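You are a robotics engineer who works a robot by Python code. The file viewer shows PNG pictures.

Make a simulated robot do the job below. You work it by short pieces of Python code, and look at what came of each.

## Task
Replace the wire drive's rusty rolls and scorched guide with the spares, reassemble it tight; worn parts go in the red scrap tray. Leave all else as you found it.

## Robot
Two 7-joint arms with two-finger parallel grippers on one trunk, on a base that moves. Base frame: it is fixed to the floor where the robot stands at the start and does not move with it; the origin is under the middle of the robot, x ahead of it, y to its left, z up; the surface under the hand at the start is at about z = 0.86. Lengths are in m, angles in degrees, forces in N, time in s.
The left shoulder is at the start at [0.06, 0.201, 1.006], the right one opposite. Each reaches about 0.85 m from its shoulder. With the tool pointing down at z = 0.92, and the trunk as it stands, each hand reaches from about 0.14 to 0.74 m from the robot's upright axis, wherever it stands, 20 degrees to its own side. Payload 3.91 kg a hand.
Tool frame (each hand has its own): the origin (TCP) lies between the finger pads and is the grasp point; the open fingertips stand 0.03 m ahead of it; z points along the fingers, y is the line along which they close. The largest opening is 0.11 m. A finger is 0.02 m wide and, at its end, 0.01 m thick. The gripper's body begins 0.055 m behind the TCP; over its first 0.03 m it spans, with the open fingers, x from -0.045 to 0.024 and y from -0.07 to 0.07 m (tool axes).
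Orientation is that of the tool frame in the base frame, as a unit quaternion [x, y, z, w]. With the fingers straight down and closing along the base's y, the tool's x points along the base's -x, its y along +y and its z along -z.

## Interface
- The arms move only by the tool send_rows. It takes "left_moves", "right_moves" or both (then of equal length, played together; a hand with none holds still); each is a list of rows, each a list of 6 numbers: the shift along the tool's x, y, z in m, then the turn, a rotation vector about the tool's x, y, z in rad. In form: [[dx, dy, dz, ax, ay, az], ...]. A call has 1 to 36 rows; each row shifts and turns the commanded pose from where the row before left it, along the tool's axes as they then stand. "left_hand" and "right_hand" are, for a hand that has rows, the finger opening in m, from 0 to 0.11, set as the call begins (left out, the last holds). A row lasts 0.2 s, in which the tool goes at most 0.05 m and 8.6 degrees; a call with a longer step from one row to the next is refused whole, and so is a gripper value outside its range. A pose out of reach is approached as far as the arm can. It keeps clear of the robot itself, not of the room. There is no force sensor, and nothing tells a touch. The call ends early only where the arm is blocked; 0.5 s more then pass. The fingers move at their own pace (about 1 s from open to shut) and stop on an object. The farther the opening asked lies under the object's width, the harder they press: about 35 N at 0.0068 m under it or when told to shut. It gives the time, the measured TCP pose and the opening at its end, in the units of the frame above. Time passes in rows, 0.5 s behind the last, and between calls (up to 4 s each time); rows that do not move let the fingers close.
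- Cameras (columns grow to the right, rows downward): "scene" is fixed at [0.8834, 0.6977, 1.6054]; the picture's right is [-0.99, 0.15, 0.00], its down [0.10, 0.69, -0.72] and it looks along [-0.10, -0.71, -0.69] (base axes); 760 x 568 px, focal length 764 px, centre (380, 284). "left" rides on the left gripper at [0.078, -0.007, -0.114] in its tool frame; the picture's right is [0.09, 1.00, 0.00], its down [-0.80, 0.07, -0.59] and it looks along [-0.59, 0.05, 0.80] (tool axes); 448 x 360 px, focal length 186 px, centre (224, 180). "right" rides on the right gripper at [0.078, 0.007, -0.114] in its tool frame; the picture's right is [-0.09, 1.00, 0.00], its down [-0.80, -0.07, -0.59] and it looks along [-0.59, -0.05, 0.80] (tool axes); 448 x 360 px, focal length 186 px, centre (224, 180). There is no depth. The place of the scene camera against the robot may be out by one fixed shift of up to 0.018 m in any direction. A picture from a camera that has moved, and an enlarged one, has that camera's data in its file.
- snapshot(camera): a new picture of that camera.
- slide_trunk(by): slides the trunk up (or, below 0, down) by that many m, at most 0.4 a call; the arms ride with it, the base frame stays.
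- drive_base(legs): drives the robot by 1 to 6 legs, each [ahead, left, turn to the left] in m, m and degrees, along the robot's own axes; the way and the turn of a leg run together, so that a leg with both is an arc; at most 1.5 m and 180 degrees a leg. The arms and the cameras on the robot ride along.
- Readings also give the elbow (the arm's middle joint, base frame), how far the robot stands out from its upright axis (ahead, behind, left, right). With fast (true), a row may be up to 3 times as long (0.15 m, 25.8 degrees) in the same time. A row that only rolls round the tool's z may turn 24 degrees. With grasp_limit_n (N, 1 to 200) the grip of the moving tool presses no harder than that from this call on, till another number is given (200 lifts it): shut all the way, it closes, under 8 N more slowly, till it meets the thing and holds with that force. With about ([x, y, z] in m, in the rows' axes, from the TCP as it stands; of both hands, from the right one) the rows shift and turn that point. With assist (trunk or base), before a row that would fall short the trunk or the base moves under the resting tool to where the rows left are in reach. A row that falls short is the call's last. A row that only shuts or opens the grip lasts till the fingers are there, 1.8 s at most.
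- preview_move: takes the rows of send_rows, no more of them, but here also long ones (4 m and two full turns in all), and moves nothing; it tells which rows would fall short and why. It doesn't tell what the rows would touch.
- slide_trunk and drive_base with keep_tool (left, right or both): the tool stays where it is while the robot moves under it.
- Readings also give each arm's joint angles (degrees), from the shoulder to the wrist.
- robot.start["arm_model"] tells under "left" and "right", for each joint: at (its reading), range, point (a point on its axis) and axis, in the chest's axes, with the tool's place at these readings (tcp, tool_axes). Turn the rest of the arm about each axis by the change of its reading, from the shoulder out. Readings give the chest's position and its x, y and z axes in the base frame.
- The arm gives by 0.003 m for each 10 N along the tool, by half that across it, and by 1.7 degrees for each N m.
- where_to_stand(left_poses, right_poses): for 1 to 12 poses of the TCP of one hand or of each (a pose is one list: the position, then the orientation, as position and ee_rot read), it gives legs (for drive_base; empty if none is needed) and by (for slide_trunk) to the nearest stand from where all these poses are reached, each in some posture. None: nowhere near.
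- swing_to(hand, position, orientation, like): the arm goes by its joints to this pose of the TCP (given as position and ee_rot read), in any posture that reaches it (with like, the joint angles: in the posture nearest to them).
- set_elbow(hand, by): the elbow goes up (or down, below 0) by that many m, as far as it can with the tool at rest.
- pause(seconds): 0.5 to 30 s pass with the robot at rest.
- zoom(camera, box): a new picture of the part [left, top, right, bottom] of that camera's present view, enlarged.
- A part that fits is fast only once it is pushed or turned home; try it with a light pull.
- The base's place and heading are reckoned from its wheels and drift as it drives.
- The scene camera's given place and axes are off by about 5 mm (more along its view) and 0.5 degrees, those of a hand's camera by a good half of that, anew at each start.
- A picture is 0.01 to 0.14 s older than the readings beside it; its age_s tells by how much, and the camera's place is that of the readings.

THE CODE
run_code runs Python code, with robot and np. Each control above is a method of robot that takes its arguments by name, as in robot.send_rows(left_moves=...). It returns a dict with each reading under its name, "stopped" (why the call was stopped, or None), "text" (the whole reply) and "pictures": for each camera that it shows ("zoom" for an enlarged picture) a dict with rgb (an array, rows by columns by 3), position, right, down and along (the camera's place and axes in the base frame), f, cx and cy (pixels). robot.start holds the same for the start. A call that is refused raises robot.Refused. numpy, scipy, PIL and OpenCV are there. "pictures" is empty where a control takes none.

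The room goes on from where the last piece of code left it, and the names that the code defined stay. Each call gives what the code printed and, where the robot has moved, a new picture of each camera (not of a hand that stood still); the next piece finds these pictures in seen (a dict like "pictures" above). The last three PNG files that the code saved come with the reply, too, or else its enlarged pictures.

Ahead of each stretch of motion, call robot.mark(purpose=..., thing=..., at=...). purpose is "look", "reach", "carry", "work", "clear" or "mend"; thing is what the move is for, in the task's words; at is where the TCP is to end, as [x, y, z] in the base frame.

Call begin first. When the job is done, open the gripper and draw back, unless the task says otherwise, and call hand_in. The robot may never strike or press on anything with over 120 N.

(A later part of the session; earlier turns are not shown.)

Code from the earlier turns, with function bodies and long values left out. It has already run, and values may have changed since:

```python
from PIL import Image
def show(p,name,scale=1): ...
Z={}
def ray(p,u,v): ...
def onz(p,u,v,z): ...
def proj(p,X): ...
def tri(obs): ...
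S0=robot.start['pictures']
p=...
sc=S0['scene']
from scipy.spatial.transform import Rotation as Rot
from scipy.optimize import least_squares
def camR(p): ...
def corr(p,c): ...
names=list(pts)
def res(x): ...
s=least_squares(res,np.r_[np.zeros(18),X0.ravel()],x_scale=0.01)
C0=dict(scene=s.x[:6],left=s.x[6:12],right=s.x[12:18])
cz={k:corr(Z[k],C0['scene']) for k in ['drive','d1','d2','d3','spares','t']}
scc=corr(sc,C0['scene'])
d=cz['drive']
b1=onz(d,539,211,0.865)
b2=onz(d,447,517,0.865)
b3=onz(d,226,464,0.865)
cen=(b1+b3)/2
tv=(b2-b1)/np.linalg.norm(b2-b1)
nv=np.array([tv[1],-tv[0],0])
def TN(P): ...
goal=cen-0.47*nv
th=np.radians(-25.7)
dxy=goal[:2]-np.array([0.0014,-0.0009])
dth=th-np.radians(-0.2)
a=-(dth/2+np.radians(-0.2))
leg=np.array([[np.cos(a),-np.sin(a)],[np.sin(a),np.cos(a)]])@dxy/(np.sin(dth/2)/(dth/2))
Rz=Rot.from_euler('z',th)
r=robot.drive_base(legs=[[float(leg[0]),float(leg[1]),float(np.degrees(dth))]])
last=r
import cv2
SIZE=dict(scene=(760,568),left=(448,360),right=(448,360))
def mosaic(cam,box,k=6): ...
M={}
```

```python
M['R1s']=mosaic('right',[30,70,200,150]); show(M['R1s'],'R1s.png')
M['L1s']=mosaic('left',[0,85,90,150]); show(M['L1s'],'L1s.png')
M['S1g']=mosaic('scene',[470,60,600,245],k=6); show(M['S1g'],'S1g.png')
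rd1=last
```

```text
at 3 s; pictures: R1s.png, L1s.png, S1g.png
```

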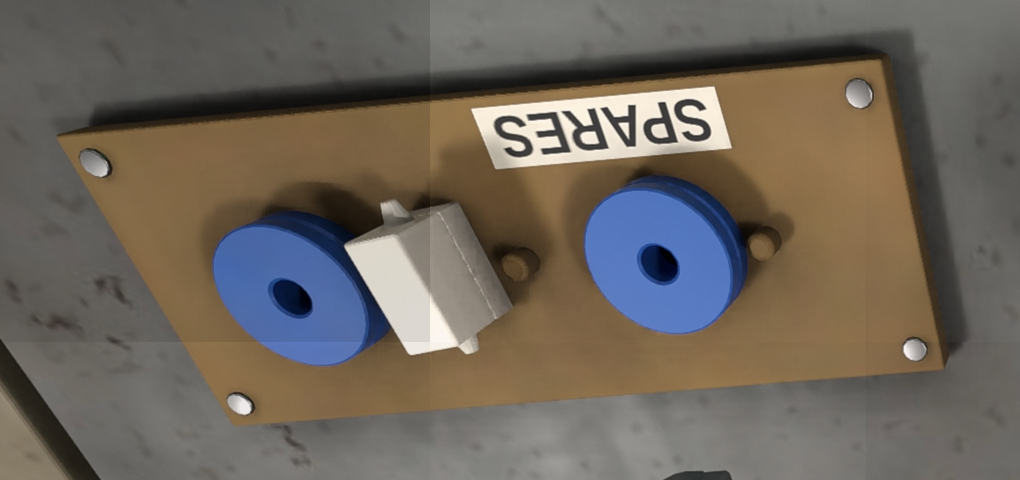

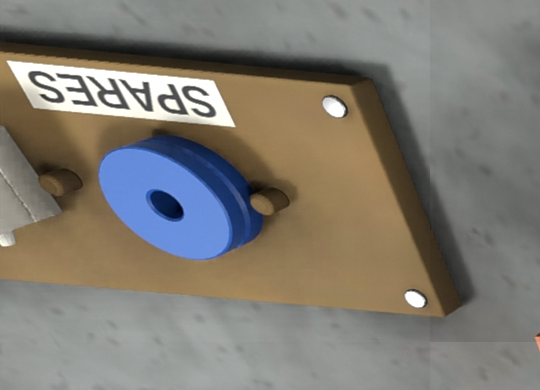

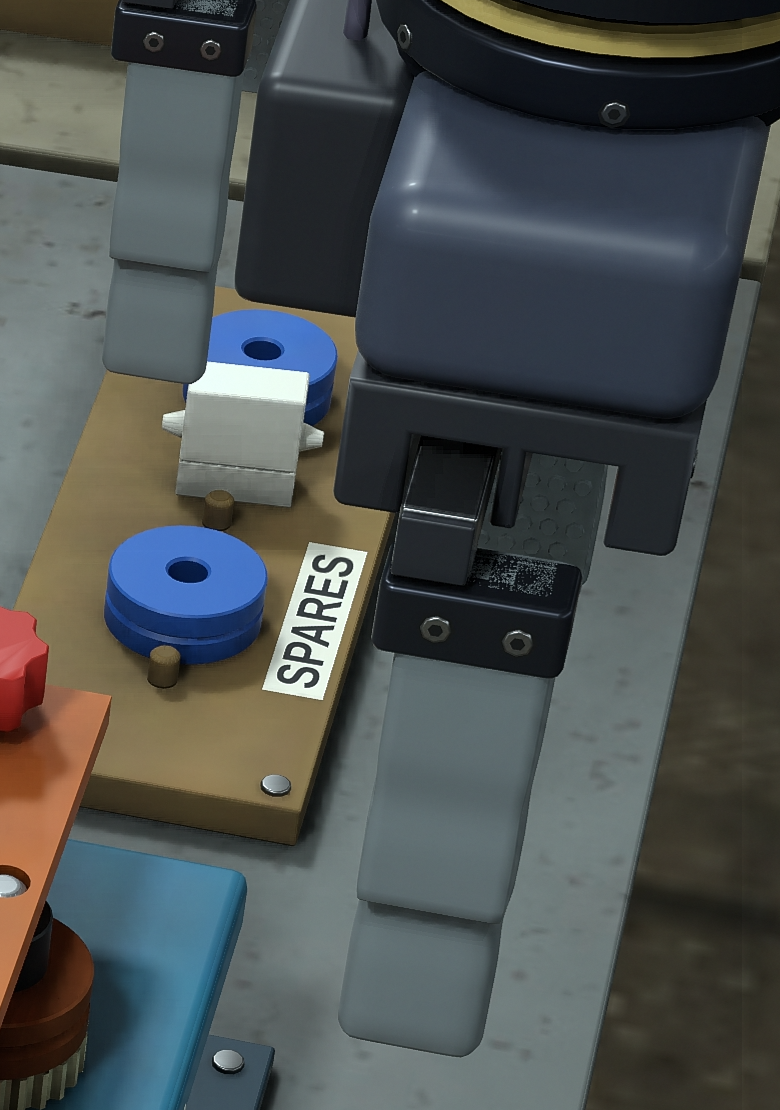

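```python
def toolpose(rd,h): return np.array(rd[h+'_position'],float),Rot.from_quat(rd[h+'_ee_rot'])
OBS=[];TOBS=[]
def add(key,pose,**kw):
    M[key]['pose']=pose
    for k,v in kw.items(): OBS.append((key,k,v[0],v[1],v[2] if len(v)>2 else 1.2))
# names: R = t<0 (robot's right), L = t>0; f = front, b = back
add('R1','R1',bsfR=(83.5,203.5),bsfL=(1100,110),bsbR=(102,634.5),shfR=(554,469),shfL=(974,436),shbL=(896,625),stR=(302.5,617.5),knR=(306,625),knL=(1282,552),
    pcfR=(216,461),pcbR=(212,708),pcfL=(1357,366),pcbL=(1201,636),wfR=(629,505),wfL=(877,485),wbR=(603,615),wbL=(834,597))
add('L1','L1',bsfR=(148,107.5),bsfL=(877,178),bsbL=(848,468.5),shfR=(299.5,380),shfL=(576.5,402.5),shbL=(584.5,515),stL=(743.5,503.5),knL=(743.5,509),knR=(102.5,458),
    pcfR=(55,336),pcfL=(803,400),pcbL=(793,552),wfL=(525,424),wbL=(531,491))
add('S1','S',bsfR=(814.5,433),bsfL=(604.5,1133),bsbL=(97.5,1012),shfR=(628,288),shbR=(465,257),shfL=(548,504),shbL=(376,468.5),knR=(601,83),knL=(406,571),
    pcfR=(717,129),pcbR=(502,93),pcfL=(511,707),pcbL=(261,654),wfR=(580.5,319),wbR=(482,300),wfL=(532,448),wbL=(430,428),ssfL=(854.5,203.5),blueN=(780,25.5))
add('R1s','R1',ssfL=(859,93.5),ssbL=(914.5,349),ssfR=(94.5,163),ssbR=(239.5,404.5),blueN=(658,264),blueF=(290,298.5),g1=(345,244),g2=(399,234),g3=(443,350,2),g4=(411,355))
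add('L1s','L1',ssfL=(334,107),ssbL=(415,298.5),blueN=(165,205))
add('S1g','S',ssfL=(276,784),blueN=(188,570),blueF=(263,348),bsfR=(228,1060),g1=(309,372),g2=(305,403,2),g3=(187,393,2))
M['spares']=dict(Z['spares'],cam='scene')
add('spares','S',ssfL=(408,476.5),ssfR=(519,117.5),ssbR=(320.5,86),blueN=(339,307),blueF=(397.5,133),g1=(434,152),g4=(343,143))
for h,key,ob in [('left','S1g',dict(fs1=(435,628),fs2=(517,643),ftip=(410,1049))),('right','S1g',dict(fs1=(153,42),fs2=(211,49),ftip=(153,378)))]:
    for k,v in ob.items(): TOBS.append((key,k,v[0],v[1],toolpose(rd1,h),rd1[h+'_opening'],'L1' if h=='left' else 'R1'))

DP=dict(cx=0.698,cy=-0.002,yaw=np.radians(-25.7),ba=0.136,bb=0.0645,bz=0.865,ts=0.042,ns=0.02,zsh=0.977,tk=0.099,zst=0.995,zk=1.0,
        pt=0.,pn=0.,pyaw=0.,pa=0.115,pb=0.029,pz=0.9785,wa=0.022,wb=0.012,fa=0.005,fy=0.014,fz=-0.036,fx0=0.)
def frame(D):
    n=np.array([np.cos(D['yaw']),np.sin(D['yaw']),0]);t=np.array([-n[1],n[0],0]);return np.array([D['cx'],D['cy'],0]),t,n
def modelpt(D,k):
    o,t,n=frame(D); W=lambda a,b,z:o+a*t+b*n+np.array([0,0,z])
    st=1 if k[-1]=='L' else -1; sn=1 if k[-2]=='b' else -1
    if k[:2]=='bs': return W(st*D['ba'],sn*D['bb'],D['bz'])
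    if k[:2]=='sh': return W(st*D['ts'],sn*D['ns'],D['zsh'])
    if k[:2]=='st': return W(st*D['tk'],0,D['zst'])
    if k[:2]=='kn': return W(st*D['tk'],0,D['zk'])
    if k[:2]=='pc' or k[0]=='w':
        a,b=(st*D['pa'],sn*D['pb']) if k[0]=='p' else (st*D['wa'],sn*D['wb'])
        return W(D['pt']+a+b*D['pyaw'],D['pn']+b-a*D['pyaw'],D['pz'])
    return None
CAL={k:v.copy() for k,v in C0.items()}; FREE={}; PE={}
def pic(key):
    p=M[key] if isinstance(key,str) else key
    return corr(p,CAL[p['cam']]+PE.get(p.get('pose'),0))
EXTRA=[]
def solve(verbose=True):
    global DP
    for key,k,u,v,sg in OBS:
        if modelpt(DP,k) is None and k not in FREE:
            o=[(pic(a),c,d) for a,b,c,d,e in OBS if b==k]
            FREE[k]=tri(o)[0]
    poses=sorted({M[o[0]]['pose'] for o in OBS}-{'S'}); fk=list(FREE); dk=list(DP)
    x0=np.r_[CAL['scene'],CAL['left'],CAL['right'],[DP[k] for k in dk],np.ravel([FREE[k] for k in fk]),np.ravel([PE.get(p,np.zeros(6)) for p in poses])]
    def un(x):
        C=dict(scene=x[:6],left=x[6:12],right=x[12:18]);i=18
        D=dict(zip(dk,x[i:i+len(dk)]));i+=len(dk)
        F=dict(zip(fk,x[i:i+3*len(fk)].reshape(-1,3)));i+=3*len(fk)
        return C,D,F,dict(zip(poses,x[i:].reshape(-1,6)))
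    keys={o[0] for o in OBS}|{o[0] for o in TOBS}
    def rs(x):
        C,D,F,E=un(x);r=[]
        Q={key:corr(M[key],C[M[key]['cam']]+E.get(M[key].get('pose'),0)) for key in keys}
        cache={}
        for key,k,u,v,sg in OBS:
            if k not in cache: cache[k]=F[k] if k in F else modelpt(D,k)
            r+=list((proj(Q[key],cache[k])-[u,v])/sg)
        for key,k,u,v,(P,R),op,ps in TOBS:
            l=dict(fs1=[D['fx0']-D['fa'],op/2+D['fy'],D['fz']],fs2=[D['fx0']+D['fa'],op/2+D['fy'],D['fz']],ftip=[0,op/2+0.0085,0.0295])[k]
            r+=list((proj(Q[key],P+R.apply(l))-[u,v])/(np.array([4,4]) if k!='ftip' else np.array([4,8])))
        r+=list(C['scene'][:3]/0.008)+list(C['scene'][3:]/0.015)
        for h in('left','right'): r+=list(C[h][:3]/0.005)+list(C[h][3:]/0.003)
        for e in E.values(): r+=list(e[:3]/0.0012)+list(e[3:]/0.0004)
        r+=[D['fx0']/0.0003,(D['fy']-0.014)/0.004]
        r+=[(F['blueN'][2]-F['blueF'][2])/0.0002]+[(F['ssfL'][2]-F[k][2])/0.0002 for k in('ssfR','ssbR','ssbL')]+[(F['g1'][2]-F[k][2])/0.0004 for k in('g2','g3','g4')]
        for f in EXTRA: r+=list(f(C,D,F,E))
        return np.array(r)
    s=least_squares(rs,x0,x_scale=0.002,loss='soft_l1',f_scale=2)
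    C,D,F,E=un(s.x);CAL.update(C);DP=D;FREE.update(F);PE.update(E)
    cov=np.linalg.pinv(s.jac.T@s.jac);sd=np.sqrt(np.diag(cov))
    if verbose:
        print('cost',s.cost,len(s.fun))
        for i,c in enumerate(('scene','left','right')):print(c,C[c],sd[6*i:6*i+6])
        print({k:(round(float(v),4),round(float(e),4)) for (k,v),e in zip(D.items(),sd[18:])})
        for k in F:print(k,F[k],TN(F[k]))
        for i,o in enumerate(OBS):
            if np.abs(s.fun[2*i:2*i+2]).max()>2:print('big',o,s.fun[2*i:2*i+2])
        print('tool',s.fun[2*len(OBS):2*len(OBS)+2*len(TOBS)]);print(E)
def TN(P):
    o,t,n=frame(DP);return np.array([(P-o)@t,(P-o)@n,P[2]])
def W(a,b,z):
    o,t,n=frame(DP);return o+a*t+b*n+np.array([0,0,z])
solve()
```

```text
cost 29.645192478273856 205
scene [-0.0133 -0.0067  0.0045  0.0004  0.0101 -0.0054] [0.0012 0.0015 0.0017 0.0018 0.0012 0.0053]
left [-0.0025 -0.0016 -0.0002 -0.0009  0.0004  0.0022] [0.0024 0.002  0.0021 0.0019 0.0013 0.0017]
right [0.0031 0.0059 0.0025 0.0028 0.0014 0.006 ] [0.0019 0.0018 0.002  0.0028 0.0011 0.0015]
{'cx': (0.7025, 0.0008), 'cy': (-0.001, 0.0022), 'yaw': (-0.4527, 0.002), 'ba': (0.135, 0.0009), 'bb': (0.065, 0.0005), 'bz': (0.8666, 0.0028), 'ts': (0.043, 0.0003), 'ns': (0.0215, 0.0002), 'zsh': (0.982, 0.0022), 'tk': (0.0979, 0.0007), 'zst': (0.9994, 0.0022), 'zk': (1.0031, 0.0021), 'pt': (-0.0001, 0.0001), 'pn': (0.0, 0.0001), 'pyaw': (0.001, 0.001), 'pa': (0.114, 0.0008), 'pb': (0.0296, 0.0002), 'pz': (0.983, 0.0022), 'wa': (0.0258, 0.0002), 'wb': (0.0128, 0.0001), 'fa': (0.0055, 0.0003), 'fy': (0.0179, 0.0035), 'fz': (-0.0515, 0.0028), 'fx0': (-0.0001, 0.0003)}
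ssfL [ 0.5473 -0.1898  0.8728] [-0.2376 -0.057   0.8728]
blueN [ 0.5524 -0.2647  0.8876] [-0.3027 -0.0197  0.8876]
ssbL [ 0.6136 -0.2221  0.8728] [-0.2376  0.0168  0.8728]
ssfR [ 0.4496 -0.3909  0.8728] [-0.4612 -0.0569  0.8728]
ssbR [ 0.5161 -0.4234  0.8728] [-0.4613  0.0171  0.8728]
blueF [ 0.5042 -0.3655  0.8876] [-0.4145 -0.0189  0.8876]
g1 [ 0.5046 -0.3243  0.9058] [-0.3773 -0.0365  0.9058]
g2 [ 0.5103 -0.3092  0.906 ] [-0.3612 -0.038   0.906 ]
g3 [ 0.5382 -0.3254  0.9055] [-0.3635 -0.0058  0.9055]
g4 [ 0.5343 -0.3351  0.9058] [-0.374  -0.0051  0.9058]
big ('R1', 'pcfL', 1357, 366, 1.2) [ 2.0892 -0.043 ]
big ('S1g', 'g3', 187, 393, 2) [ 0.5293 -5.2704]
tool [ 0.2381 -0.1672  0.4494 -0.4416 -0.7761 -0.1527  0.0893  0.3397 -0.1799
  0.6115 -0.4569  0.6836]
{'L1': array([-0.0001, -0.0001, -0.    , -0.    ,  0.    ,  0.    ]), 'R1': array([0.0002, 0.0003, 0.0001, 0.    , 0.    , 0.0001])}
at 3 s; pictures: none, as the robot has not moved
```

```python
def projN(p,X):
    d=np.asarray(X,float)-p['position']; a=d@p['along']
    return np.stack([p['cx']+p['f']*(d@p['right'])/a,p['cy']+p['f']*(d@p['down'])/a],-1)
def ortho(p,t0,n0,z,half=0.025,res=0.0001,grid=0.005,halfn=None):
    "top view as the robot sees it: up = +n, left = +t"
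    halfn=halfn or half
    N=int(round(2*half/res));Nn=int(round(2*halfn/res));o,t,n=frame(DP)
    a=t0+half-(np.arange(N)+.5)*res;b=n0+halfn-(np.arange(Nn)+.5)*res
    X=o+a[None,:,None]*t+b[:,None,None]*n+np.array([0,0,z])
    uv=(projN(p,X)-0.5).astype(np.float32)
    im=cv2.remap(np.asarray(p['rgb']).astype(np.uint8),uv[...,0],uv[...,1],cv2.INTER_CUBIC)
    if grid:
        cv2.drawMarker(im,(N//2,Nn//2),(0,255,0),cv2.MARKER_CROSS,14,1)
    return im
def save(im,name): Image.fromarray(im).save(name)
zk=DP['zk'];tk=DP['tk']
ims=[[ortho(pic(k),s*tk,0,zk,0.024) for k in('S1','R1','L1')] for s in(1,-1)]
save(np.vstack([np.hstack(r) for r in ims]),'o.png')
```

```text
at 3 s; pictures: o.png
```

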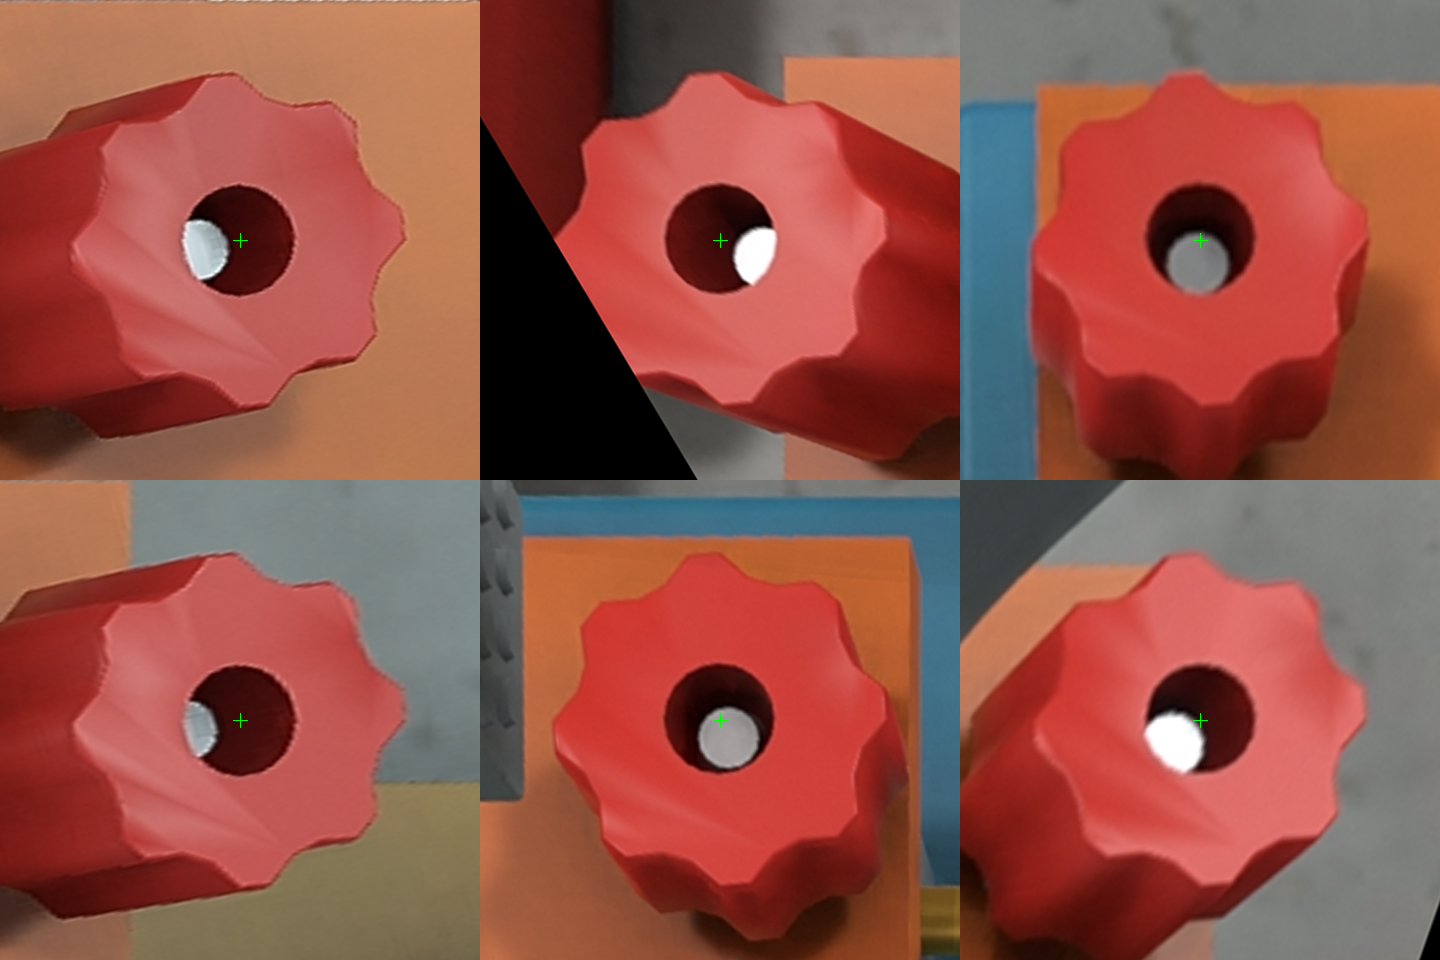

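```python
def Rdown(psi): return Rot.from_euler('z',DP['yaw']+np.radians(psi))*Rot.from_quat([0,1,0,0])
def psi_of(R):
    y=R.apply([0,1,0]); return (np.degrees(np.arctan2(y[1],y[0])-DP['yaw'])-90+180)%360-180
CMD={};PSI={}
for h in('left','right'):
    CMD[h]=toolpose(last,h);PSI[h]=psi_of(CMD[h][1])
def plan(h,wps,v=0.035,w=20,ease=True,start=None):
    "wps: (t,n,z,psi[,step]); returns list of poses (P,psi), one per row"
    P,ps=start if start else (CMD[h][0],PSI[h]);out=[]
    for i,wp in enumerate(wps):
        Q=W(*wp[:3]);q=wp[3];vv=wp[4] if len(wp)>4 else v
        N=max(1,int(np.ceil(max(np.linalg.norm(Q-P)/vv,abs(q-ps)/w)-1e-6)))
        s_=np.arange(1,N+1)/N
        if ease and N>=4 and i==len(wps)-1:
            wt=np.r_[np.ones(N),0.45];s_=np.cumsum(wt)/wt.sum()
        out+=[(P+(Q-P)*a,ps+(q-ps)*a) for a in s_];P,ps=Q,q
    return out
def rows_of(h,poses):
    P,R=CMD[h];rows=[]
    for Q,q in poses:
        R2=Rdown(q);d=R.inv().apply(Q-P);a=(R.inv()*R2).as_rotvec()
        rows.append([round(float(x),6) for x in np.r_[d,a]]);P,R=Q,R2
    return rows
def state(h,r=None):
    r=r or last;P,R=toolpose(r,h);z=R.apply([0,0,1]);o,t,n=frame(DP)
    dp=(psi_of(R)-PSI[h]+180)%360-180
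    print(h,'tnz',TN(P),'err mm',((TN(P)-TN(CMD[h][0]))*1000).round(1),'psi %.1f (%+.1f)'%(PSI[h],dp),'tilt',np.degrees([z@t,z@n]).round(2),'open',r[h+'_opening'],'j',r[h+'_joint angles'],'t',r['time_s'])
def run(left=None,right=None,lo=None,ro=None,**kw):
    global last
    PL=dict(left=left,right=right);N=max(len(x) for x in PL.values() if x);a={}
    for h,ps in PL.items():
        if ps:
            ps=ps+[ps[-1]]*(N-len(ps));PL[h]=ps;a[h+'_moves']=rows_of(h,ps)
    if lo is not None:a['left_hand']=lo
    if ro is not None:a['right_hand']=ro
    r=robot.send_rows(**a,**kw);last=r
    for h,ps in PL.items():
        if ps: CMD[h]=(ps[-1][0],Rdown(ps[-1][1]));PSI[h]=ps[-1][1];state(h)
    if r['stopped']:print('STOPPED',r['stopped'],r['text'])
    return r
def hold(h,n=1): return [(CMD[h][0],PSI[h])]*n
def prev(h,poses):
    r=robot.preview_move(**{h+'_moves':rows_of(h,poses)});print(r['text']);return r
def mark(purpose,thing,wp): robot.mark(purpose=purpose,thing=thing,at=[round(float(x),4) for x in W(*wp[:3])])
for h in CMD:state(h)
r=prev('right',plan('right',[(-tk,0,1.06,-106.9),(-tk,0,1.018,-106.9),(-tk,0,1.018,200)]))
r=prev('right',plan('right',[(-tk,0,1.06,-151.9),(-tk,0,1.018,-151.9)]))
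r=prev('right',plan('right',[(-tk,0,1.06,-106.9),(-tk,0,1.018,-106.9),(-tk,0,1.018,230)]))
```

```text
left tnz [ 0.1268 -0.1213  1.1856] err mm [0. 0. 0.] psi 0.4 (+0.0) tilt [-0.03 -0.11] open 0.1099 j [-35.0, 8.2, -0.1, 81.7, -16.6, 101.4, 33.2] t 2.6
right tnz [-0.1571 -0.033   1.1072] err mm [0. 0. 0.] psi 0.4 (+0.0) tilt [-0.03 -0.11] open 0.11 j [-17.5, 17.1, 3.9, 81.6, -19.7, 89.0, 23.0] t 2.6
every row is in reach
every row is in reach
every row is in reach
at 3 s; pictures: scene
```

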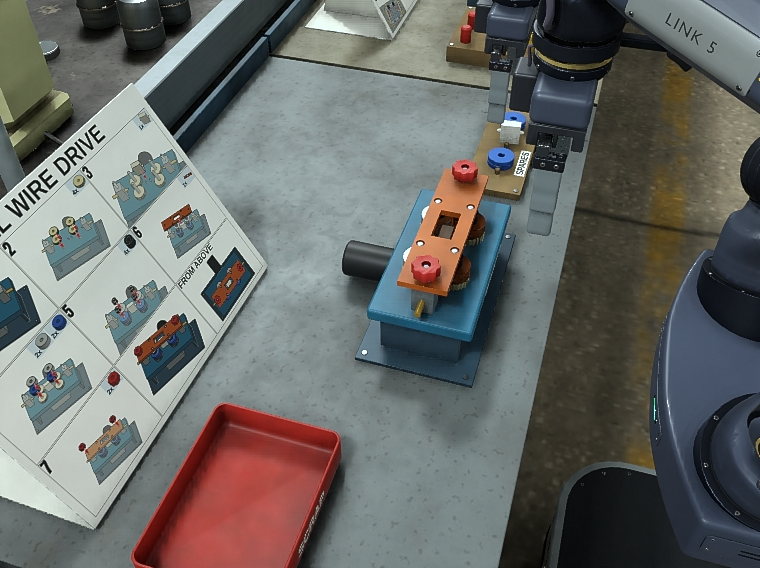

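```python
mark('reach','right knob',(-tk,0,1.018))
try:
    r=run(right=plan('right',[(-tk,0,1.055,-106.9)],w=18),ro=0.06)
except robot.Refused as e:
    print('refused',e)
    r=run(right=plan('right',[(-tk,0,1.055,-106.9)],w=8.4),ro=0.06)
rd2=last
```

```text
refused row 1 steps farther than a row can; nothing moved
right tnz [-0.0973 -0.0003  1.0579] err mm [ 0.6 -0.3  2.9] psi -106.9 (+0.2) tilt [0.09 0.07] open 0.06 j [-32.3, 27.6, -13.0, 80.2, -12.9, 80.0, 130.6] t 5.9
at 6 s; pictures: scene, right
```

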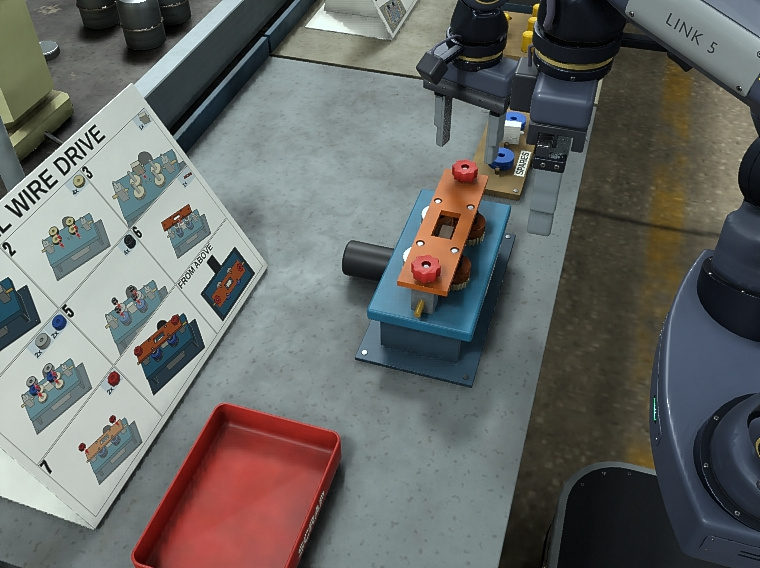

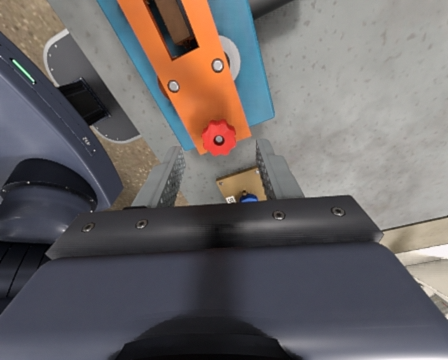

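```python
def now():
    global last
    last=robot.snapshot(camera='scene');return last
rd2=now();state('right');print(rd2['text'])
M['R2']=mosaic('right',[110,0,290,210]); show(M['R2'],'R2.png')
M['S2']=mosaic('scene',[415,50,525,195]); show(M['S2'],'S2.png')
p=pic(M['R2'])
for k in ['shfR','shbR','stR','knR','pcfR','pcbR','wfR','wbR']:print(k,proj(p,modelpt(DP,k)))
for k in ['ssfL','ssbL']:print(k,proj(p,FREE[k]))
```

```text
Traceback (most recent call last):
  File "code17", line 5, in <module>
    rd2=now();state('right');print(rd2['text'])
              ~~~~~^^^^^^^^^
  File "code15", line 26, in state
    r=r or last;P,R=toolpose(r,h);z=R.apply([0,0,1]);o,t,n=frame(DP)
                    ~~~~~~~~^^^^^
  File "code13", line 2, in toolpose
    def toolpose(rd,h): return np.array(rd[h+'_position'],float),Rot.from_quat(rd[h+'_ee_rot'])
                                        ~~^^^^^^^^^^^^^^^
KeyError: 'right_position'
at 6 s; pictures: none, as the robot has not moved
```

```python
print(last.keys(),last['text']); last=rd2=r
M['R2']=mosaic('right',[110,0,290,210]); show(M['R2'],'R2.png')
M['S2']=mosaic('scene',[415,50,525,195]); show(M['S2'],'S2.png')
p=pic(M['R2'])
for k in ['shfR','shbR','stR','knR','pcfR','pcbR','wfR','wbR']:print(k,proj(p,modelpt(DP,k)))
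for k in ['ssfL','ssbL']:print(k,proj(p,FREE[k]))
print(M['R2']['position'],r['pictures']['right']['position'],M['R2']['along'],r['pictures']['right']['along'])
for rd,pp in ((robot.start,S0['right']),(rd1,M['R1']),(rd2,M['R2'])):
    P,R=toolpose(rd,'right');print(R.inv().apply(pp['position']-P),R.inv().apply(camR(pp).T).ravel())
for rd,pp in ((robot.start,S0['left']),(rd1,M['L1'])):
    P,R=toolpose(rd,'left');print(R.inv().apply(pp['position']-P),R.inv().apply(camR(pp).T).ravel())
```

```text
dict_keys(['stopped', 'text', 'taken', 'pictures']) taken
shfR [389.9757 515.3565]
shbR [654.6226 391.2606]
stR [660.6489 832.3207]
knR [660.3657 841.9425]
pcfR [548.1276 927.2906]
pcbR [854.6256 814.8015]
wfR [380.0505 364.9264]
wbR [546.3139 281.034 ]
ssfL [ 666.7486 1103.2718]
ssbL [ 882.033  1034.3351]
Traceback (most recent call last):
  File "code18", line 8, in <module>
    print(M['R2']['position'],r['pictures']['right']['position'],M['R2']['along'],r['pictures']['right']['along'])
                              ~~~~~~~~~~~~~^^^^^^^^^
KeyError: 'right'
at 6 s; pictures: R2.png, S2.png
```

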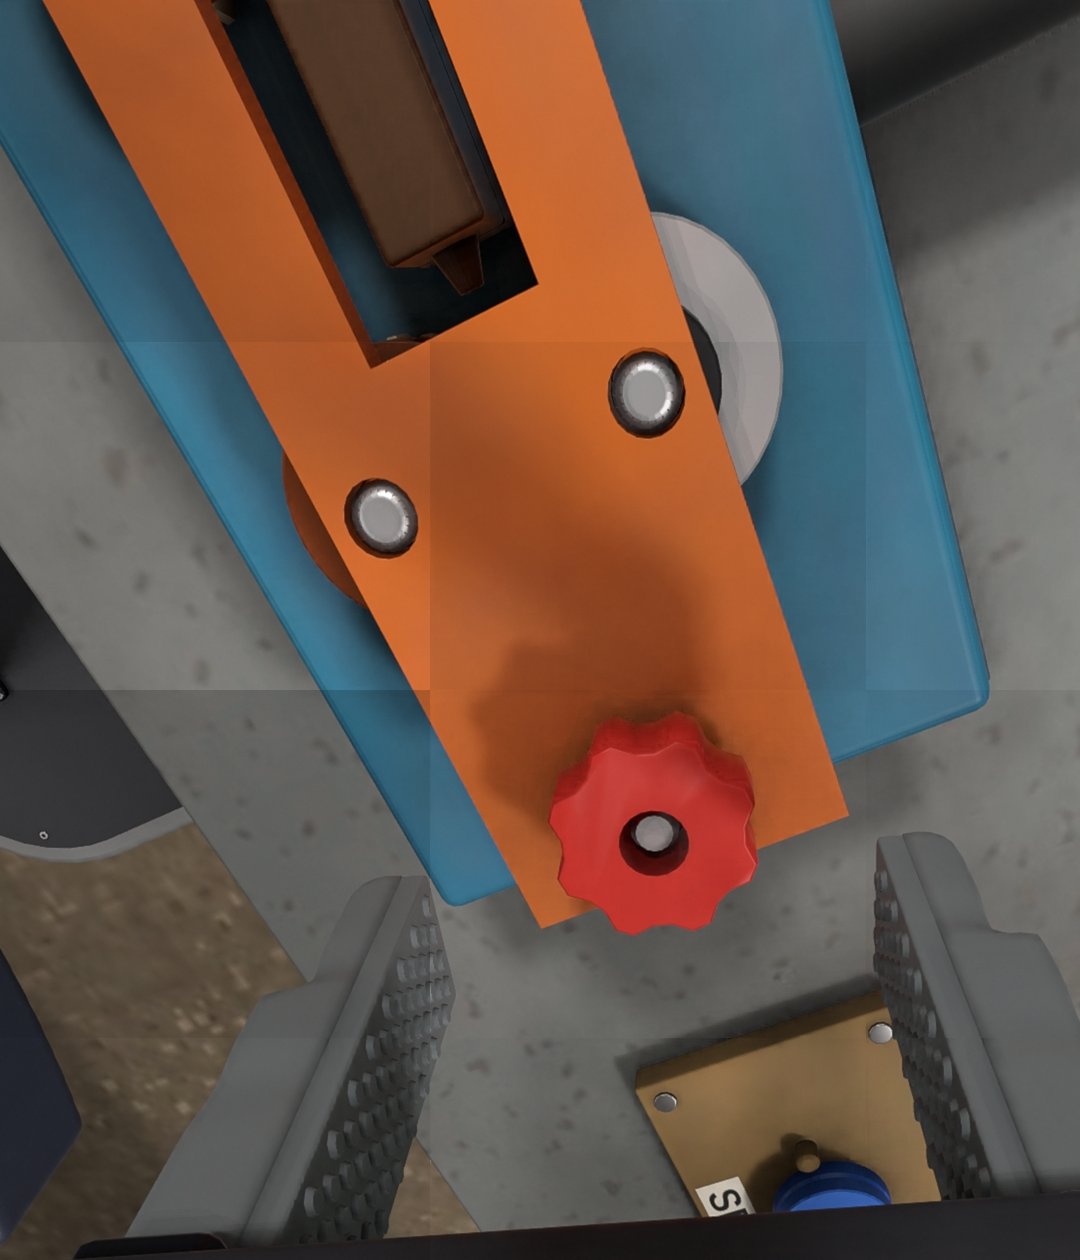

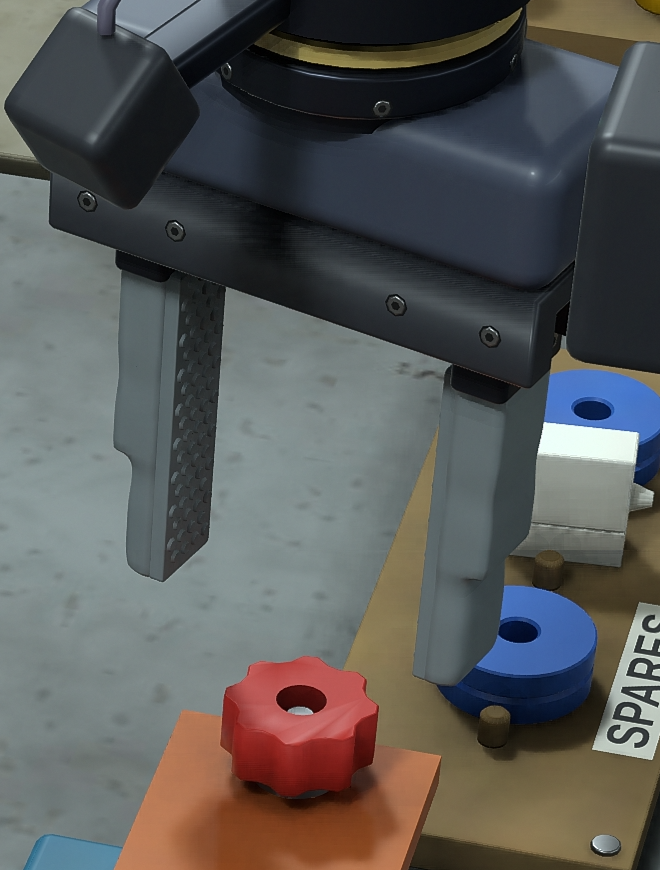

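```python
print(list(r.keys()))
M['R2b']=mosaic('right',[70,195,360,245],k=4); M['L1b']=mosaic('left',[80,125,360,245],k=4)
show(M['R2b'],'R2b.png');show(M['L1b'],'L1b.png')
for rd,pp in ((robot.start,S0['right']),(rd1,M['R1']),(rd2,M['R2'])):
    P,R=toolpose(rd,'right');print(R.inv().apply(pp['position']-P),R.inv().apply(camR(pp).T).ravel())
for rd,pp in ((robot.start,S0['left']),(rd1,M['L1'])):
    P,R=toolpose(rd,'left');print(R.inv().apply(pp['position']-P),R.inv().apply(camR(pp).T).ravel())
```

```text
['stopped', 'text', 'time_s', 'left_position', 'left_ee_rot', 'left_opening', 'left_joint angles', 'left_elbow', 'right_position', 'right_ee_rot', 'right_opening', 'right_joint angles', 'right_elbow', "right joints allow a turn about the tool's z of", 'trunk travel left (down, up)', 'robot x, y, heading', 'stands out', 'chest position', 'chest axes', 'pictures']
[ 0.0792  0.0065 -0.1136] [-0.0893  0.996  -0.0007 -0.8006 -0.0722 -0.5948 -0.5924 -0.0526  0.8039]
[ 0.0786  0.0053 -0.1153] [-0.0884  0.9961  0.001  -0.8013 -0.0705 -0.594  -0.5916 -0.0533  0.8044]
[ 0.0773  0.0074 -0.1135] [-0.0888  0.9961  0.002  -0.8023 -0.0703 -0.5927 -0.5902 -0.0542  0.8054]
[ 0.0782 -0.0044 -0.1129] [ 0.0863  0.9963 -0.0004 -0.801   0.0691 -0.5947 -0.5924  0.0517  0.804 ]
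[ 0.0783 -0.0076 -0.1138] [ 0.0887  0.9961  0.     -0.8008  0.0713 -0.5947 -0.5924  0.0527  0.8039]
at 6 s; pictures: R2b.png, L1b.png
```

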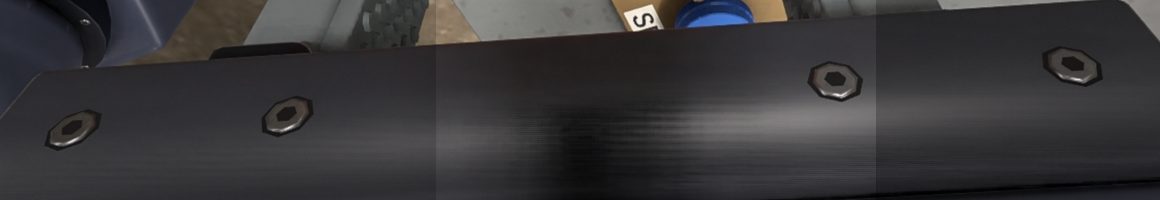

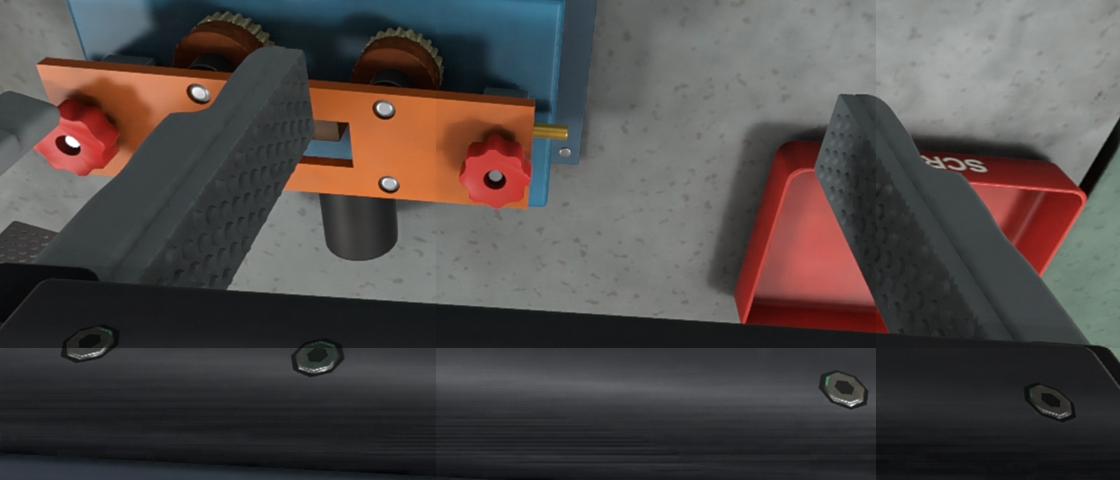

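```python
def _R(a): 
    U,_,Vt=np.linalg.svd(np.array(a).reshape(3,3).T);return Rot.from_matrix(U@Vt)
NOM=dict(right=(np.array([0.078,0.007,-0.114]),_R([-0.0888,0.9961,0.0005,-0.8012,-0.0712,-0.5942,-0.5917,-0.053,0.8043])),
         left=(np.array([0.078,-0.007,-0.114]),_R([0.0888,0.9961,-0.0005,-0.8012,0.0712,-0.5942,-0.5917,0.053,0.8043])))
POSE={};TP={}
def regpose(name,h,rd,p):
    P,R=toolpose(rd,h);Rc=Rot.from_matrix(camR(p))*NOM[h][1].inv();Pc=np.asarray(p['position'])-Rc.apply(NOM[h][0])
    Rm=R*Rot.from_rotvec(0.6*(R.inv()*Rc).as_rotvec())
    POSE[name]=dict(h=h,P=(P+Pc)/2,R=Rm,op=rd[h+'_opening'],cmd=(CMD[h][0].copy(),PSI[h]));TP[name]=np.zeros(6)
def truepose(name,e=None):
    e=TP[name] if e is None else e;q=POSE[name];return q['P']+e[3:],Rot.from_rotvec(e[:3])*q['R']
def handcam(p,h,P,R,c):
    Rc=(R*NOM[h][1]*Rot.from_rotvec(c[:3])).as_matrix()
    return dict(rgb=p.get('rgb'),f=p['f'],cx=p['cx'],cy=p['cy'],position=P+R.apply(NOM[h][0]+c[3:]),right=Rc[:,0],down=Rc[:,1],along=Rc[:,2])
def pic(key,C=None,E=None):
    p=M[key] if isinstance(key,str) else key;C=C or CAL
    if p['cam']=='scene':return corr(p,C['scene'])
    P,R=truepose(p['pose'],E.get(p['pose']) if E else None);return handcam(p,p['cam'],P,R,C[p['cam']])
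regpose('L1','left',rd1,M['L1']);regpose('R1','right',rd1,M['R1']);regpose('R2','right',rd2,M['R2'])
CAL['left'][3:]=0;CAL['right'][3:]=0
add('R2','R2',shfR=(381,517),shbR=(646.5,393),stR=(654,833),knR=(654,843.5),pcfR=(541,928),pcbR=(849,815),wfR=(371,368),wbR=(538,284),ssfL=(664.5,1102),ssbL=(880,1033))
add('S2','S',knR=(301,699.5),pcfR=(441,755),pcbR=(182,711),ssfL=(605.5,844),blueF=(593,409))
OBS[:]=[o for o in OBS if not(o[0]=='S1g' and o[1]=='g3')]
M['R2b']['pose']='R2';M['L1b']['pose']='L1'
TOBS=[('S1g','L1','fs1',435,628,1.5),('S1g','L1','fs2',517,643,1.5),('S1g','L1','ftip',410,1049,6),('S1g','R1','fs1',153,42,1.5),('S1g','R1','fs2',211,49,1.5),('S1g','R1','ftip',153,378,5),
 ('S2','R2','o+',87,201,1.5),('S2','R2','i+',175,230.5,1.5),('S2','R2','i-',396,305,1.5),('S2','R2','o-',489.5,337,1.5),('S2','R2','n+',164,581,2.5),('S2','R2','n-',414,676,2.5),('S2','R2','f+',208,540,3),
 ('R2b','R2','o-',73,128,2),('R2b','R2','i-',287.5,114,2),('R2b','R2','i+',835,78.5,2),('R2b','R2','o+',1073,64,2),
 ('L1b','L1','o-',89.5,342,2),('L1b','L1','i-',317.5,355.5,2),('L1b','L1','i+',844,387,2),('L1b','L1','o+',1051,400,2),
 ('R2','R2','n-',429,877,2),('R2','R2','n+',877,843,2),('R2','R2','f-',455,993,3),('R2','R2','f+',874,968,3),
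 ('R1','R1','n+',404,583,2),('R1','R1','f+',391,708,3),('L1b','L1','n-',304,51,1.5),('L1b','L1','n+',840,96,1.5),('L1b','L1','f-',314,131,2.5),('L1b','L1','f+',815,171,2.5)]
DP.update(sx=0.024,sz=-0.066,so=0.05,si=0.027,px=0.009,pe=0.,ptz=0.03,ptz2=0.03)
def toolpt(D,k,op):
    if k=='fs1':return [-D['fa'],op/2+D['fy'],D['fz']]
    if k=='fs2':return [D['fa'],op/2+D['fy'],D['fz']]
    if k=='ftip':return [0,op/2+0.0085,0.0295]
    s=1 if k[1]=='+' else -1
    if k[0] in 'oi':return [D['sx'],s*D['s'+k[0]],D['sz']]
    return [D['px']*(1 if k[0]=='n' else -1),s*(op/2+D['pe']),D['ptz'] if k[0]=='n' else D['ptz2']]
DP.pop('fx0',None)
def solve(verbose=True):
    global DP
    for key,k,u,v,sg in OBS:
        if modelpt(DP,k) is None and k not in FREE:
            FREE[k]=tri([(pic(a),c,d) for a,b,c,d,e in OBS if b==k])[0]
    poses=sorted(({M[o[0]]['pose'] for o in OBS}|{o[1] for o in TOBS})-{'S'}); fk=list(FREE); dk=list(DP)
    x0=np.r_[CAL['scene'],CAL['left'],CAL['right'],[DP[k] for k in dk],np.ravel([FREE[k] for k in fk]),np.ravel([TP[p] for p in poses])]
    def un(x):
        C=dict(scene=x[:6],left=x[6:12],right=x[12:18]);i=18
        D=dict(zip(dk,x[i:i+len(dk)]));i+=len(dk)
        F=dict(zip(fk,x[i:i+3*len(fk)].reshape(-1,3)));i+=3*len(fk)
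        return C,D,F,dict(zip(poses,x[i:].reshape(-1,6)))
    keys={o[0] for o in OBS}|{o[0] for o in TOBS}
    def rs(x):
        C,D,F,E=un(x);r=[]
        Q={key:pic(key,C,E) for key in keys};cache={}
        TT={p:truepose(p,E[p]) for p in poses};TT={p:(a,b.as_matrix()) for p,(a,b) in TT.items()}
        for key,k,u,v,sg in OBS:
            if k not in cache: cache[k]=F[k] if k in F else modelpt(D,k)
            r+=list((proj(Q[key],cache[k])-[u,v])/sg)
        for key,ps,k,u,v,sg in TOBS:
            P,R=TT[ps];r+=list((proj(Q[key],P+R@toolpt(D,k,POSE[ps]['op']))-[u,v])/sg)
        r+=list(C['scene'][:3]/0.008)+list(C['scene'][3:]/0.015)
        for h in('left','right'): r+=list(C[h][:3]/0.005)+list(C[h][3:]/0.003)
        for e in E.values(): r+=list(e[:3]/0.0012)+list(e[3:]/0.0007)
        r+=[(D['fy']-0.016)/0.004,(D['ptz']-0.0297)/0.0005,(D['ptz2']-0.0295)/0.001,D['pe']/0.0005]
        r+=[(F['blueN'][2]-F['blueF'][2])/0.0002]+[(F['ssfL'][2]-F[k][2])/0.0002 for k in('ssfR','ssbR','ssbL')]+[(F['g1'][2]-F[k][2])/0.0004 for k in('g2','g3','g4')]
        for f in EXTRA: r+=list(f(C,D,F,E))
        return np.array(r)
    s=least_squares(rs,x0,x_scale=0.002,loss='soft_l1',f_scale=2,max_nfev=25)
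    C,D,F,E=un(s.x);CAL.update(C);DP=D;FREE.update(F);TP.update(E)
    cov=np.linalg.pinv(s.jac.T@s.jac);sd=np.sqrt(np.diag(cov))
    if verbose:
        print('cost',s.cost,len(s.fun))
        for i,c in enumerate(('scene','left','right')):print(c,C[c],sd[6*i:6*i+6])
        print({k:(round(float(v),4),round(float(e),4)) for (k,v),e in zip(D.items(),sd[18:])})
        for k in F:print(k,TN(F[k]))
        for i,o in enumerate(OBS+TOBS):
            if np.abs(s.fun[2*i:2*i+2]).max()>2:print('big',o,s.fun[2*i:2*i+2])
        for p in poses:
            P,R=truepose(p);print(p,E[p],'true',TN(P),round(psi_of(R),2),'cmd',TN(POSE[p]['cmd'][0]))
FREE['g3']=FREE['g2']+FREE['g4']-FREE['g1']
EXTRA=[lambda C,D,F,E:(F['g3']-F['g2']-F['g4']+F['g1'])/0.0005]
solve()
```

```text
cost 45.647385929182946 294
scene [-0.0131 -0.0064  0.0044  0.0004  0.0109 -0.0071] [0.001  0.0012 0.0013 0.0013 0.001  0.0028]
left [-0.0039 -0.0036 -0.0007 -0.0008  0.0015  0.0011] [0.0016 0.0015 0.0014 0.0004 0.0002 0.0006]
right [ 0.0018  0.0052  0.0027 -0.0032  0.0027  0.003 ] [0.0013 0.0013 0.0013 0.0004 0.0002 0.0006]
{'cx': (0.7025, 0.0005), 'cy': (0.0007, 0.0005), 'yaw': (-0.4527, 0.0016), 'ba': (0.1349, 0.0004), 'bb': (0.065, 0.0002), 'bz': (0.8676, 0.001), 'ts': (0.043, 0.0001), 'ns': (0.0215, 0.0001), 'zsh': (0.983, 0.0008), 'tk': (0.098, 0.0003), 'zst': (1.0002, 0.0008), 'zk': (1.004, 0.0007), 'pt': (-0.0001, 0.0001), 'pn': (-0.0, 0.0001), 'pyaw': (0.0009, 0.0009), 'pa': (0.114, 0.0003), 'pb': (0.0297, 0.0001), 'pz': (0.9839, 0.0007), 'wa': (0.0259, 0.0001), 'wb': (0.0129, 0.0001), 'fa': (0.0056, 0.0001), 'fy': (0.0162, 0.0021), 'fz': (-0.0495, 0.0013), 'sx': (0.0236, 0.0004), 'sz': (-0.0647, 0.0006), 'so': (0.046, 0.0002), 'si': (0.0252, 0.0001), 'px': (0.0093, 0.0002), 'pe': (0.0008, 0.0002), 'ptz':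 (0.0295, 0.0004), 'ptz2': (0.029, 0.0006)}
ssfL [-0.2378 -0.057   0.8736]
blueN [-0.3029 -0.0197  0.8885]
ssbL [-0.2379  0.017   0.8736]
ssfR [-0.4614 -0.0569  0.8737]
ssbR [-0.4616  0.0171  0.8736]
blueF [-0.4147 -0.019   0.8885]
g1 [-0.3766 -0.0367  0.9073]
g2 [-0.3615 -0.0381  0.9073]
g3 [-0.3605 -0.0064  0.9074]
g4 [-0.3744 -0.0051  0.907 ]
big ('R1', 'pcfL', 1357, 366, 1.2) [ 2.1272 -0.2583]
big ('R1s', 'g3', 443, 350, 2) [ 5.5755 -0.9844]
big ('R2', 'R2', 'f+', 874, 968, 3) [ 0.4114 -2.0296]
L1 [ 0.0001 -0.0001 -0.     -0.0002 -0.0003 -0.0002] true [ 0.1246 -0.1208  1.1854] 0.39 cmd [ 0.1253 -0.1205  1.1856]
R1 [ 0.0007 -0.0001  0.0006  0.0005  0.0003  0.0005] true [-0.1591 -0.0322  1.1084] 0.44 cmd [-0.0995  0.0008  1.055 ]
R2 [-0.0003  0.0001 -0.0008 -0.0002 -0.0001 -0.0003] true [-0.0993  0.0004  1.0572] -106.72 cmd [-0.0995  0.0008  1.055 ]
at 6 s; pictures: none, as the robot has not moved
```

```python
tk=0.098
print(rd2["right joints allow a turn about the tool's z of"])
OFF=dict(left=np.zeros(3),right=np.array([0.0002,-0.0004,0.002]))
_plan=plan
def plan(h,wps,v=0.035,w=8.4,ease=True,start=None):
    return _plan(h,[tuple(np.array(wp[:3])-OFF[h])+tuple(wp[3:]) for wp in wps],v,w,ease,start)
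def state(h,r=None):
    r=r or last;P,R=toolpose(r,h);z=R.apply([0,0,1]);o,t,n=frame(DP)
    dp=(psi_of(R)-PSI[h]+180)%360-180
    print(h,'tnz',TN(P),'read-cmd mm',((TN(P)-TN(CMD[h][0]))*1000).round(1),'psi %.1f (%+.1f)'%(PSI[h],dp),'tilt',np.degrees([z@t,z@n]).round(2),'open',r[h+'_opening'],'j',r[h+'_joint angles'],'t',r['time_s'],r.get(h+" joints allow a turn about the tool's z of"))
mark('reach','right knob',(-tk,0,1.018))
r=run(right=plan('right',[(-tk,0,1.018,-106.9)],v=0.015))
r=run(right=hold('right'),ro=0.0)
```

```text
[90.0, -330.0]
right tnz [-0.0992 -0.      1.0185] read-cmd mm [-1.  -0.4  2.5] psi -106.9 (+0.2) tilt [ 0.16 -0.01] open 0.06 j [-31.3, 29.1, -13.4, 85.2, -12.9, 73.4, 130.9] t 7.5 [100.0, -330.0]
right tnz [-0.099  -0.0009  1.018 ] read-cmd mm [-0.8 -1.3  2. ] psi -106.9 (+0.2) tilt [ 0.07 -0.09] open 0.0313 j [-31.3, 29.1, -13.4, 85.1, -12.8, 73.6, 130.8] t 8.5 [100.0, -330.0]
at 9 s; pictures: scene, right
```

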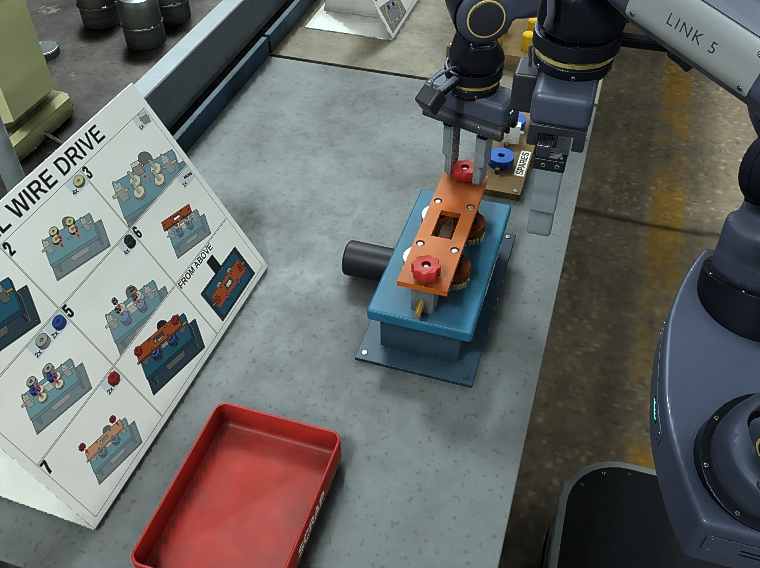

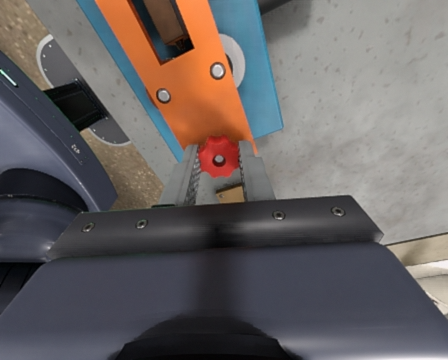

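```python
def look(name,h,box,k=6):
    M[name]=mosaic(h,box,k)
    if h!='scene':
        M[name]['pose']=name;regpose(name,h,last,M[name])
    else: M[name]['pose']='S'
    show(M[name],name+'.png');return M[name]
look('R3','right',[140,30,290,205]);look('S3','scene',[425,130,505,200])
p=pic('R3')
for k in ['shfR','shbR','stR','knR','wfR','wbR']:print(k,proj(p,modelpt(DP,k)))
```

```text
shfR [143.5981 396.2718]
shbR [470.4983 244.421 ]
stR [478.9839 776.1562]
knR [478.5394 791.2849]
wfR [124.3541 213.8538]
wbR [332.3047 107.8629]
at 9 s; pictures: R3.png, S3.png
```

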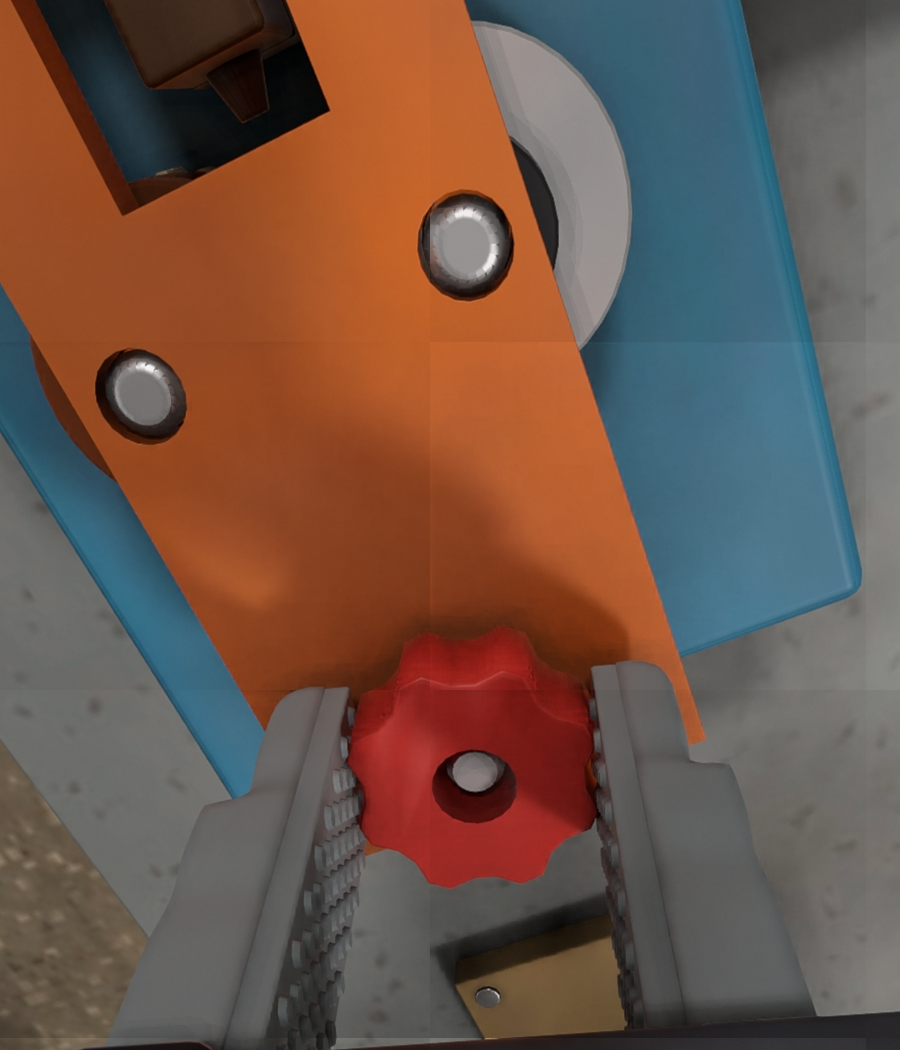

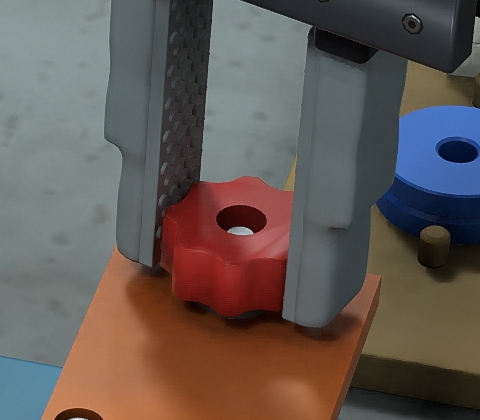

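```python
def PT(k): return FREE[k] if k in FREE else modelpt(DP,k)
def pnp(key,keep=True,sr=0.0012,**ob):
    name=M[key]['pose'];h=M[key]['cam']
    def rs(e):
        q=pic(key,E={name:e});r=[]
        for k,v in ob.items():r+=list((proj(q,PT(k))-v[:2])/(v[2] if len(v)>2 else 1.2))
        return np.r_[r,e[:3]/sr,e[3:]/0.0008]
    s=least_squares(rs,np.zeros(6),x_scale=0.001);TP[name]=s.x
    P,R=truepose(name);o,t,n=frame(DP);z=R.apply([0,0,1])
    print(name,'res',s.fun.round(1),'\n true',TN(P),'psi %.2f'%psi_of(R),'tilt',np.degrees([z@t,z@n]).round(2),'true-cmd mm',((TN(P)-TN(POSE[name]['cmd'][0]))*1000).round(2))
    if keep:add(key,name,**ob)
    return TN(P)-TN(POSE[name]['cmd'][0])
def intool(name,X):
    P,R=truepose(name);return R.inv().apply(X-P)
pnp('R3',shfR=(141,395),shbR=(465.5,243),stR=(475,771),knR=(474,786),wfR=(122,215),wbR=(330,110),ssfL=(487.5,997),pcbR=(706,740))
print(intool('R3',PT('knR')))
```

```text
R3 res [ 0.7 -0.   0.2  1.  -0.1  0.9  0.3  0.8  0.5 -0.8 -1.3 -0.8 -0.5 -0.2
  0.1 -0.8  0.3 -0.1 -0.3  0.6 -0.4  1.6] 
 true [-0.0989 -0.0002  1.019 ] psi -106.76 tilt [ 0.02 -0.14] true-cmd mm [-0.73 -0.65  2.96]
[0.001  0.     0.0149]
at 9 s; pictures: none, as the robot has not moved
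```

```python
def roll(h,deg,slow0=True,slow1=False):
    s=np.sign(deg);rem=abs(deg);head=[6,14] if slow0 else [14];tail=[14,8,5] if slow1 else [12]
    mid=rem-sum(head)-sum(tail)
    if mid>0: n=int(np.ceil(mid/23.5));st=head+[mid/n]*n+tail
    else: n=int(np.ceil(rem/8));st=[rem/n]*n
    return [(CMD[h][0],PSI[h]+s*a) for a in np.cumsum(st)]
mark('work','right knob',(-tk,0,1.02))
r=run(right=roll('right',315))
look('R4','right',[140,30,300,205]);look('S4','scene',[425,130,505,200])
```

```text
right tnz [-0.0973 -0.0001  1.0204] read-cmd mm [ 0.9 -0.5  4.4] psi 208.1 (-0.1) tilt [-0.21 -0.15] open 0.0313 j [8.8, 36.0, 47.8, 85.1, -42.1, 85.1, -162.1] t 12.2 [360.0, -20.0]
at 12 s; pictures: scene, right, R4.png, S4.png
```

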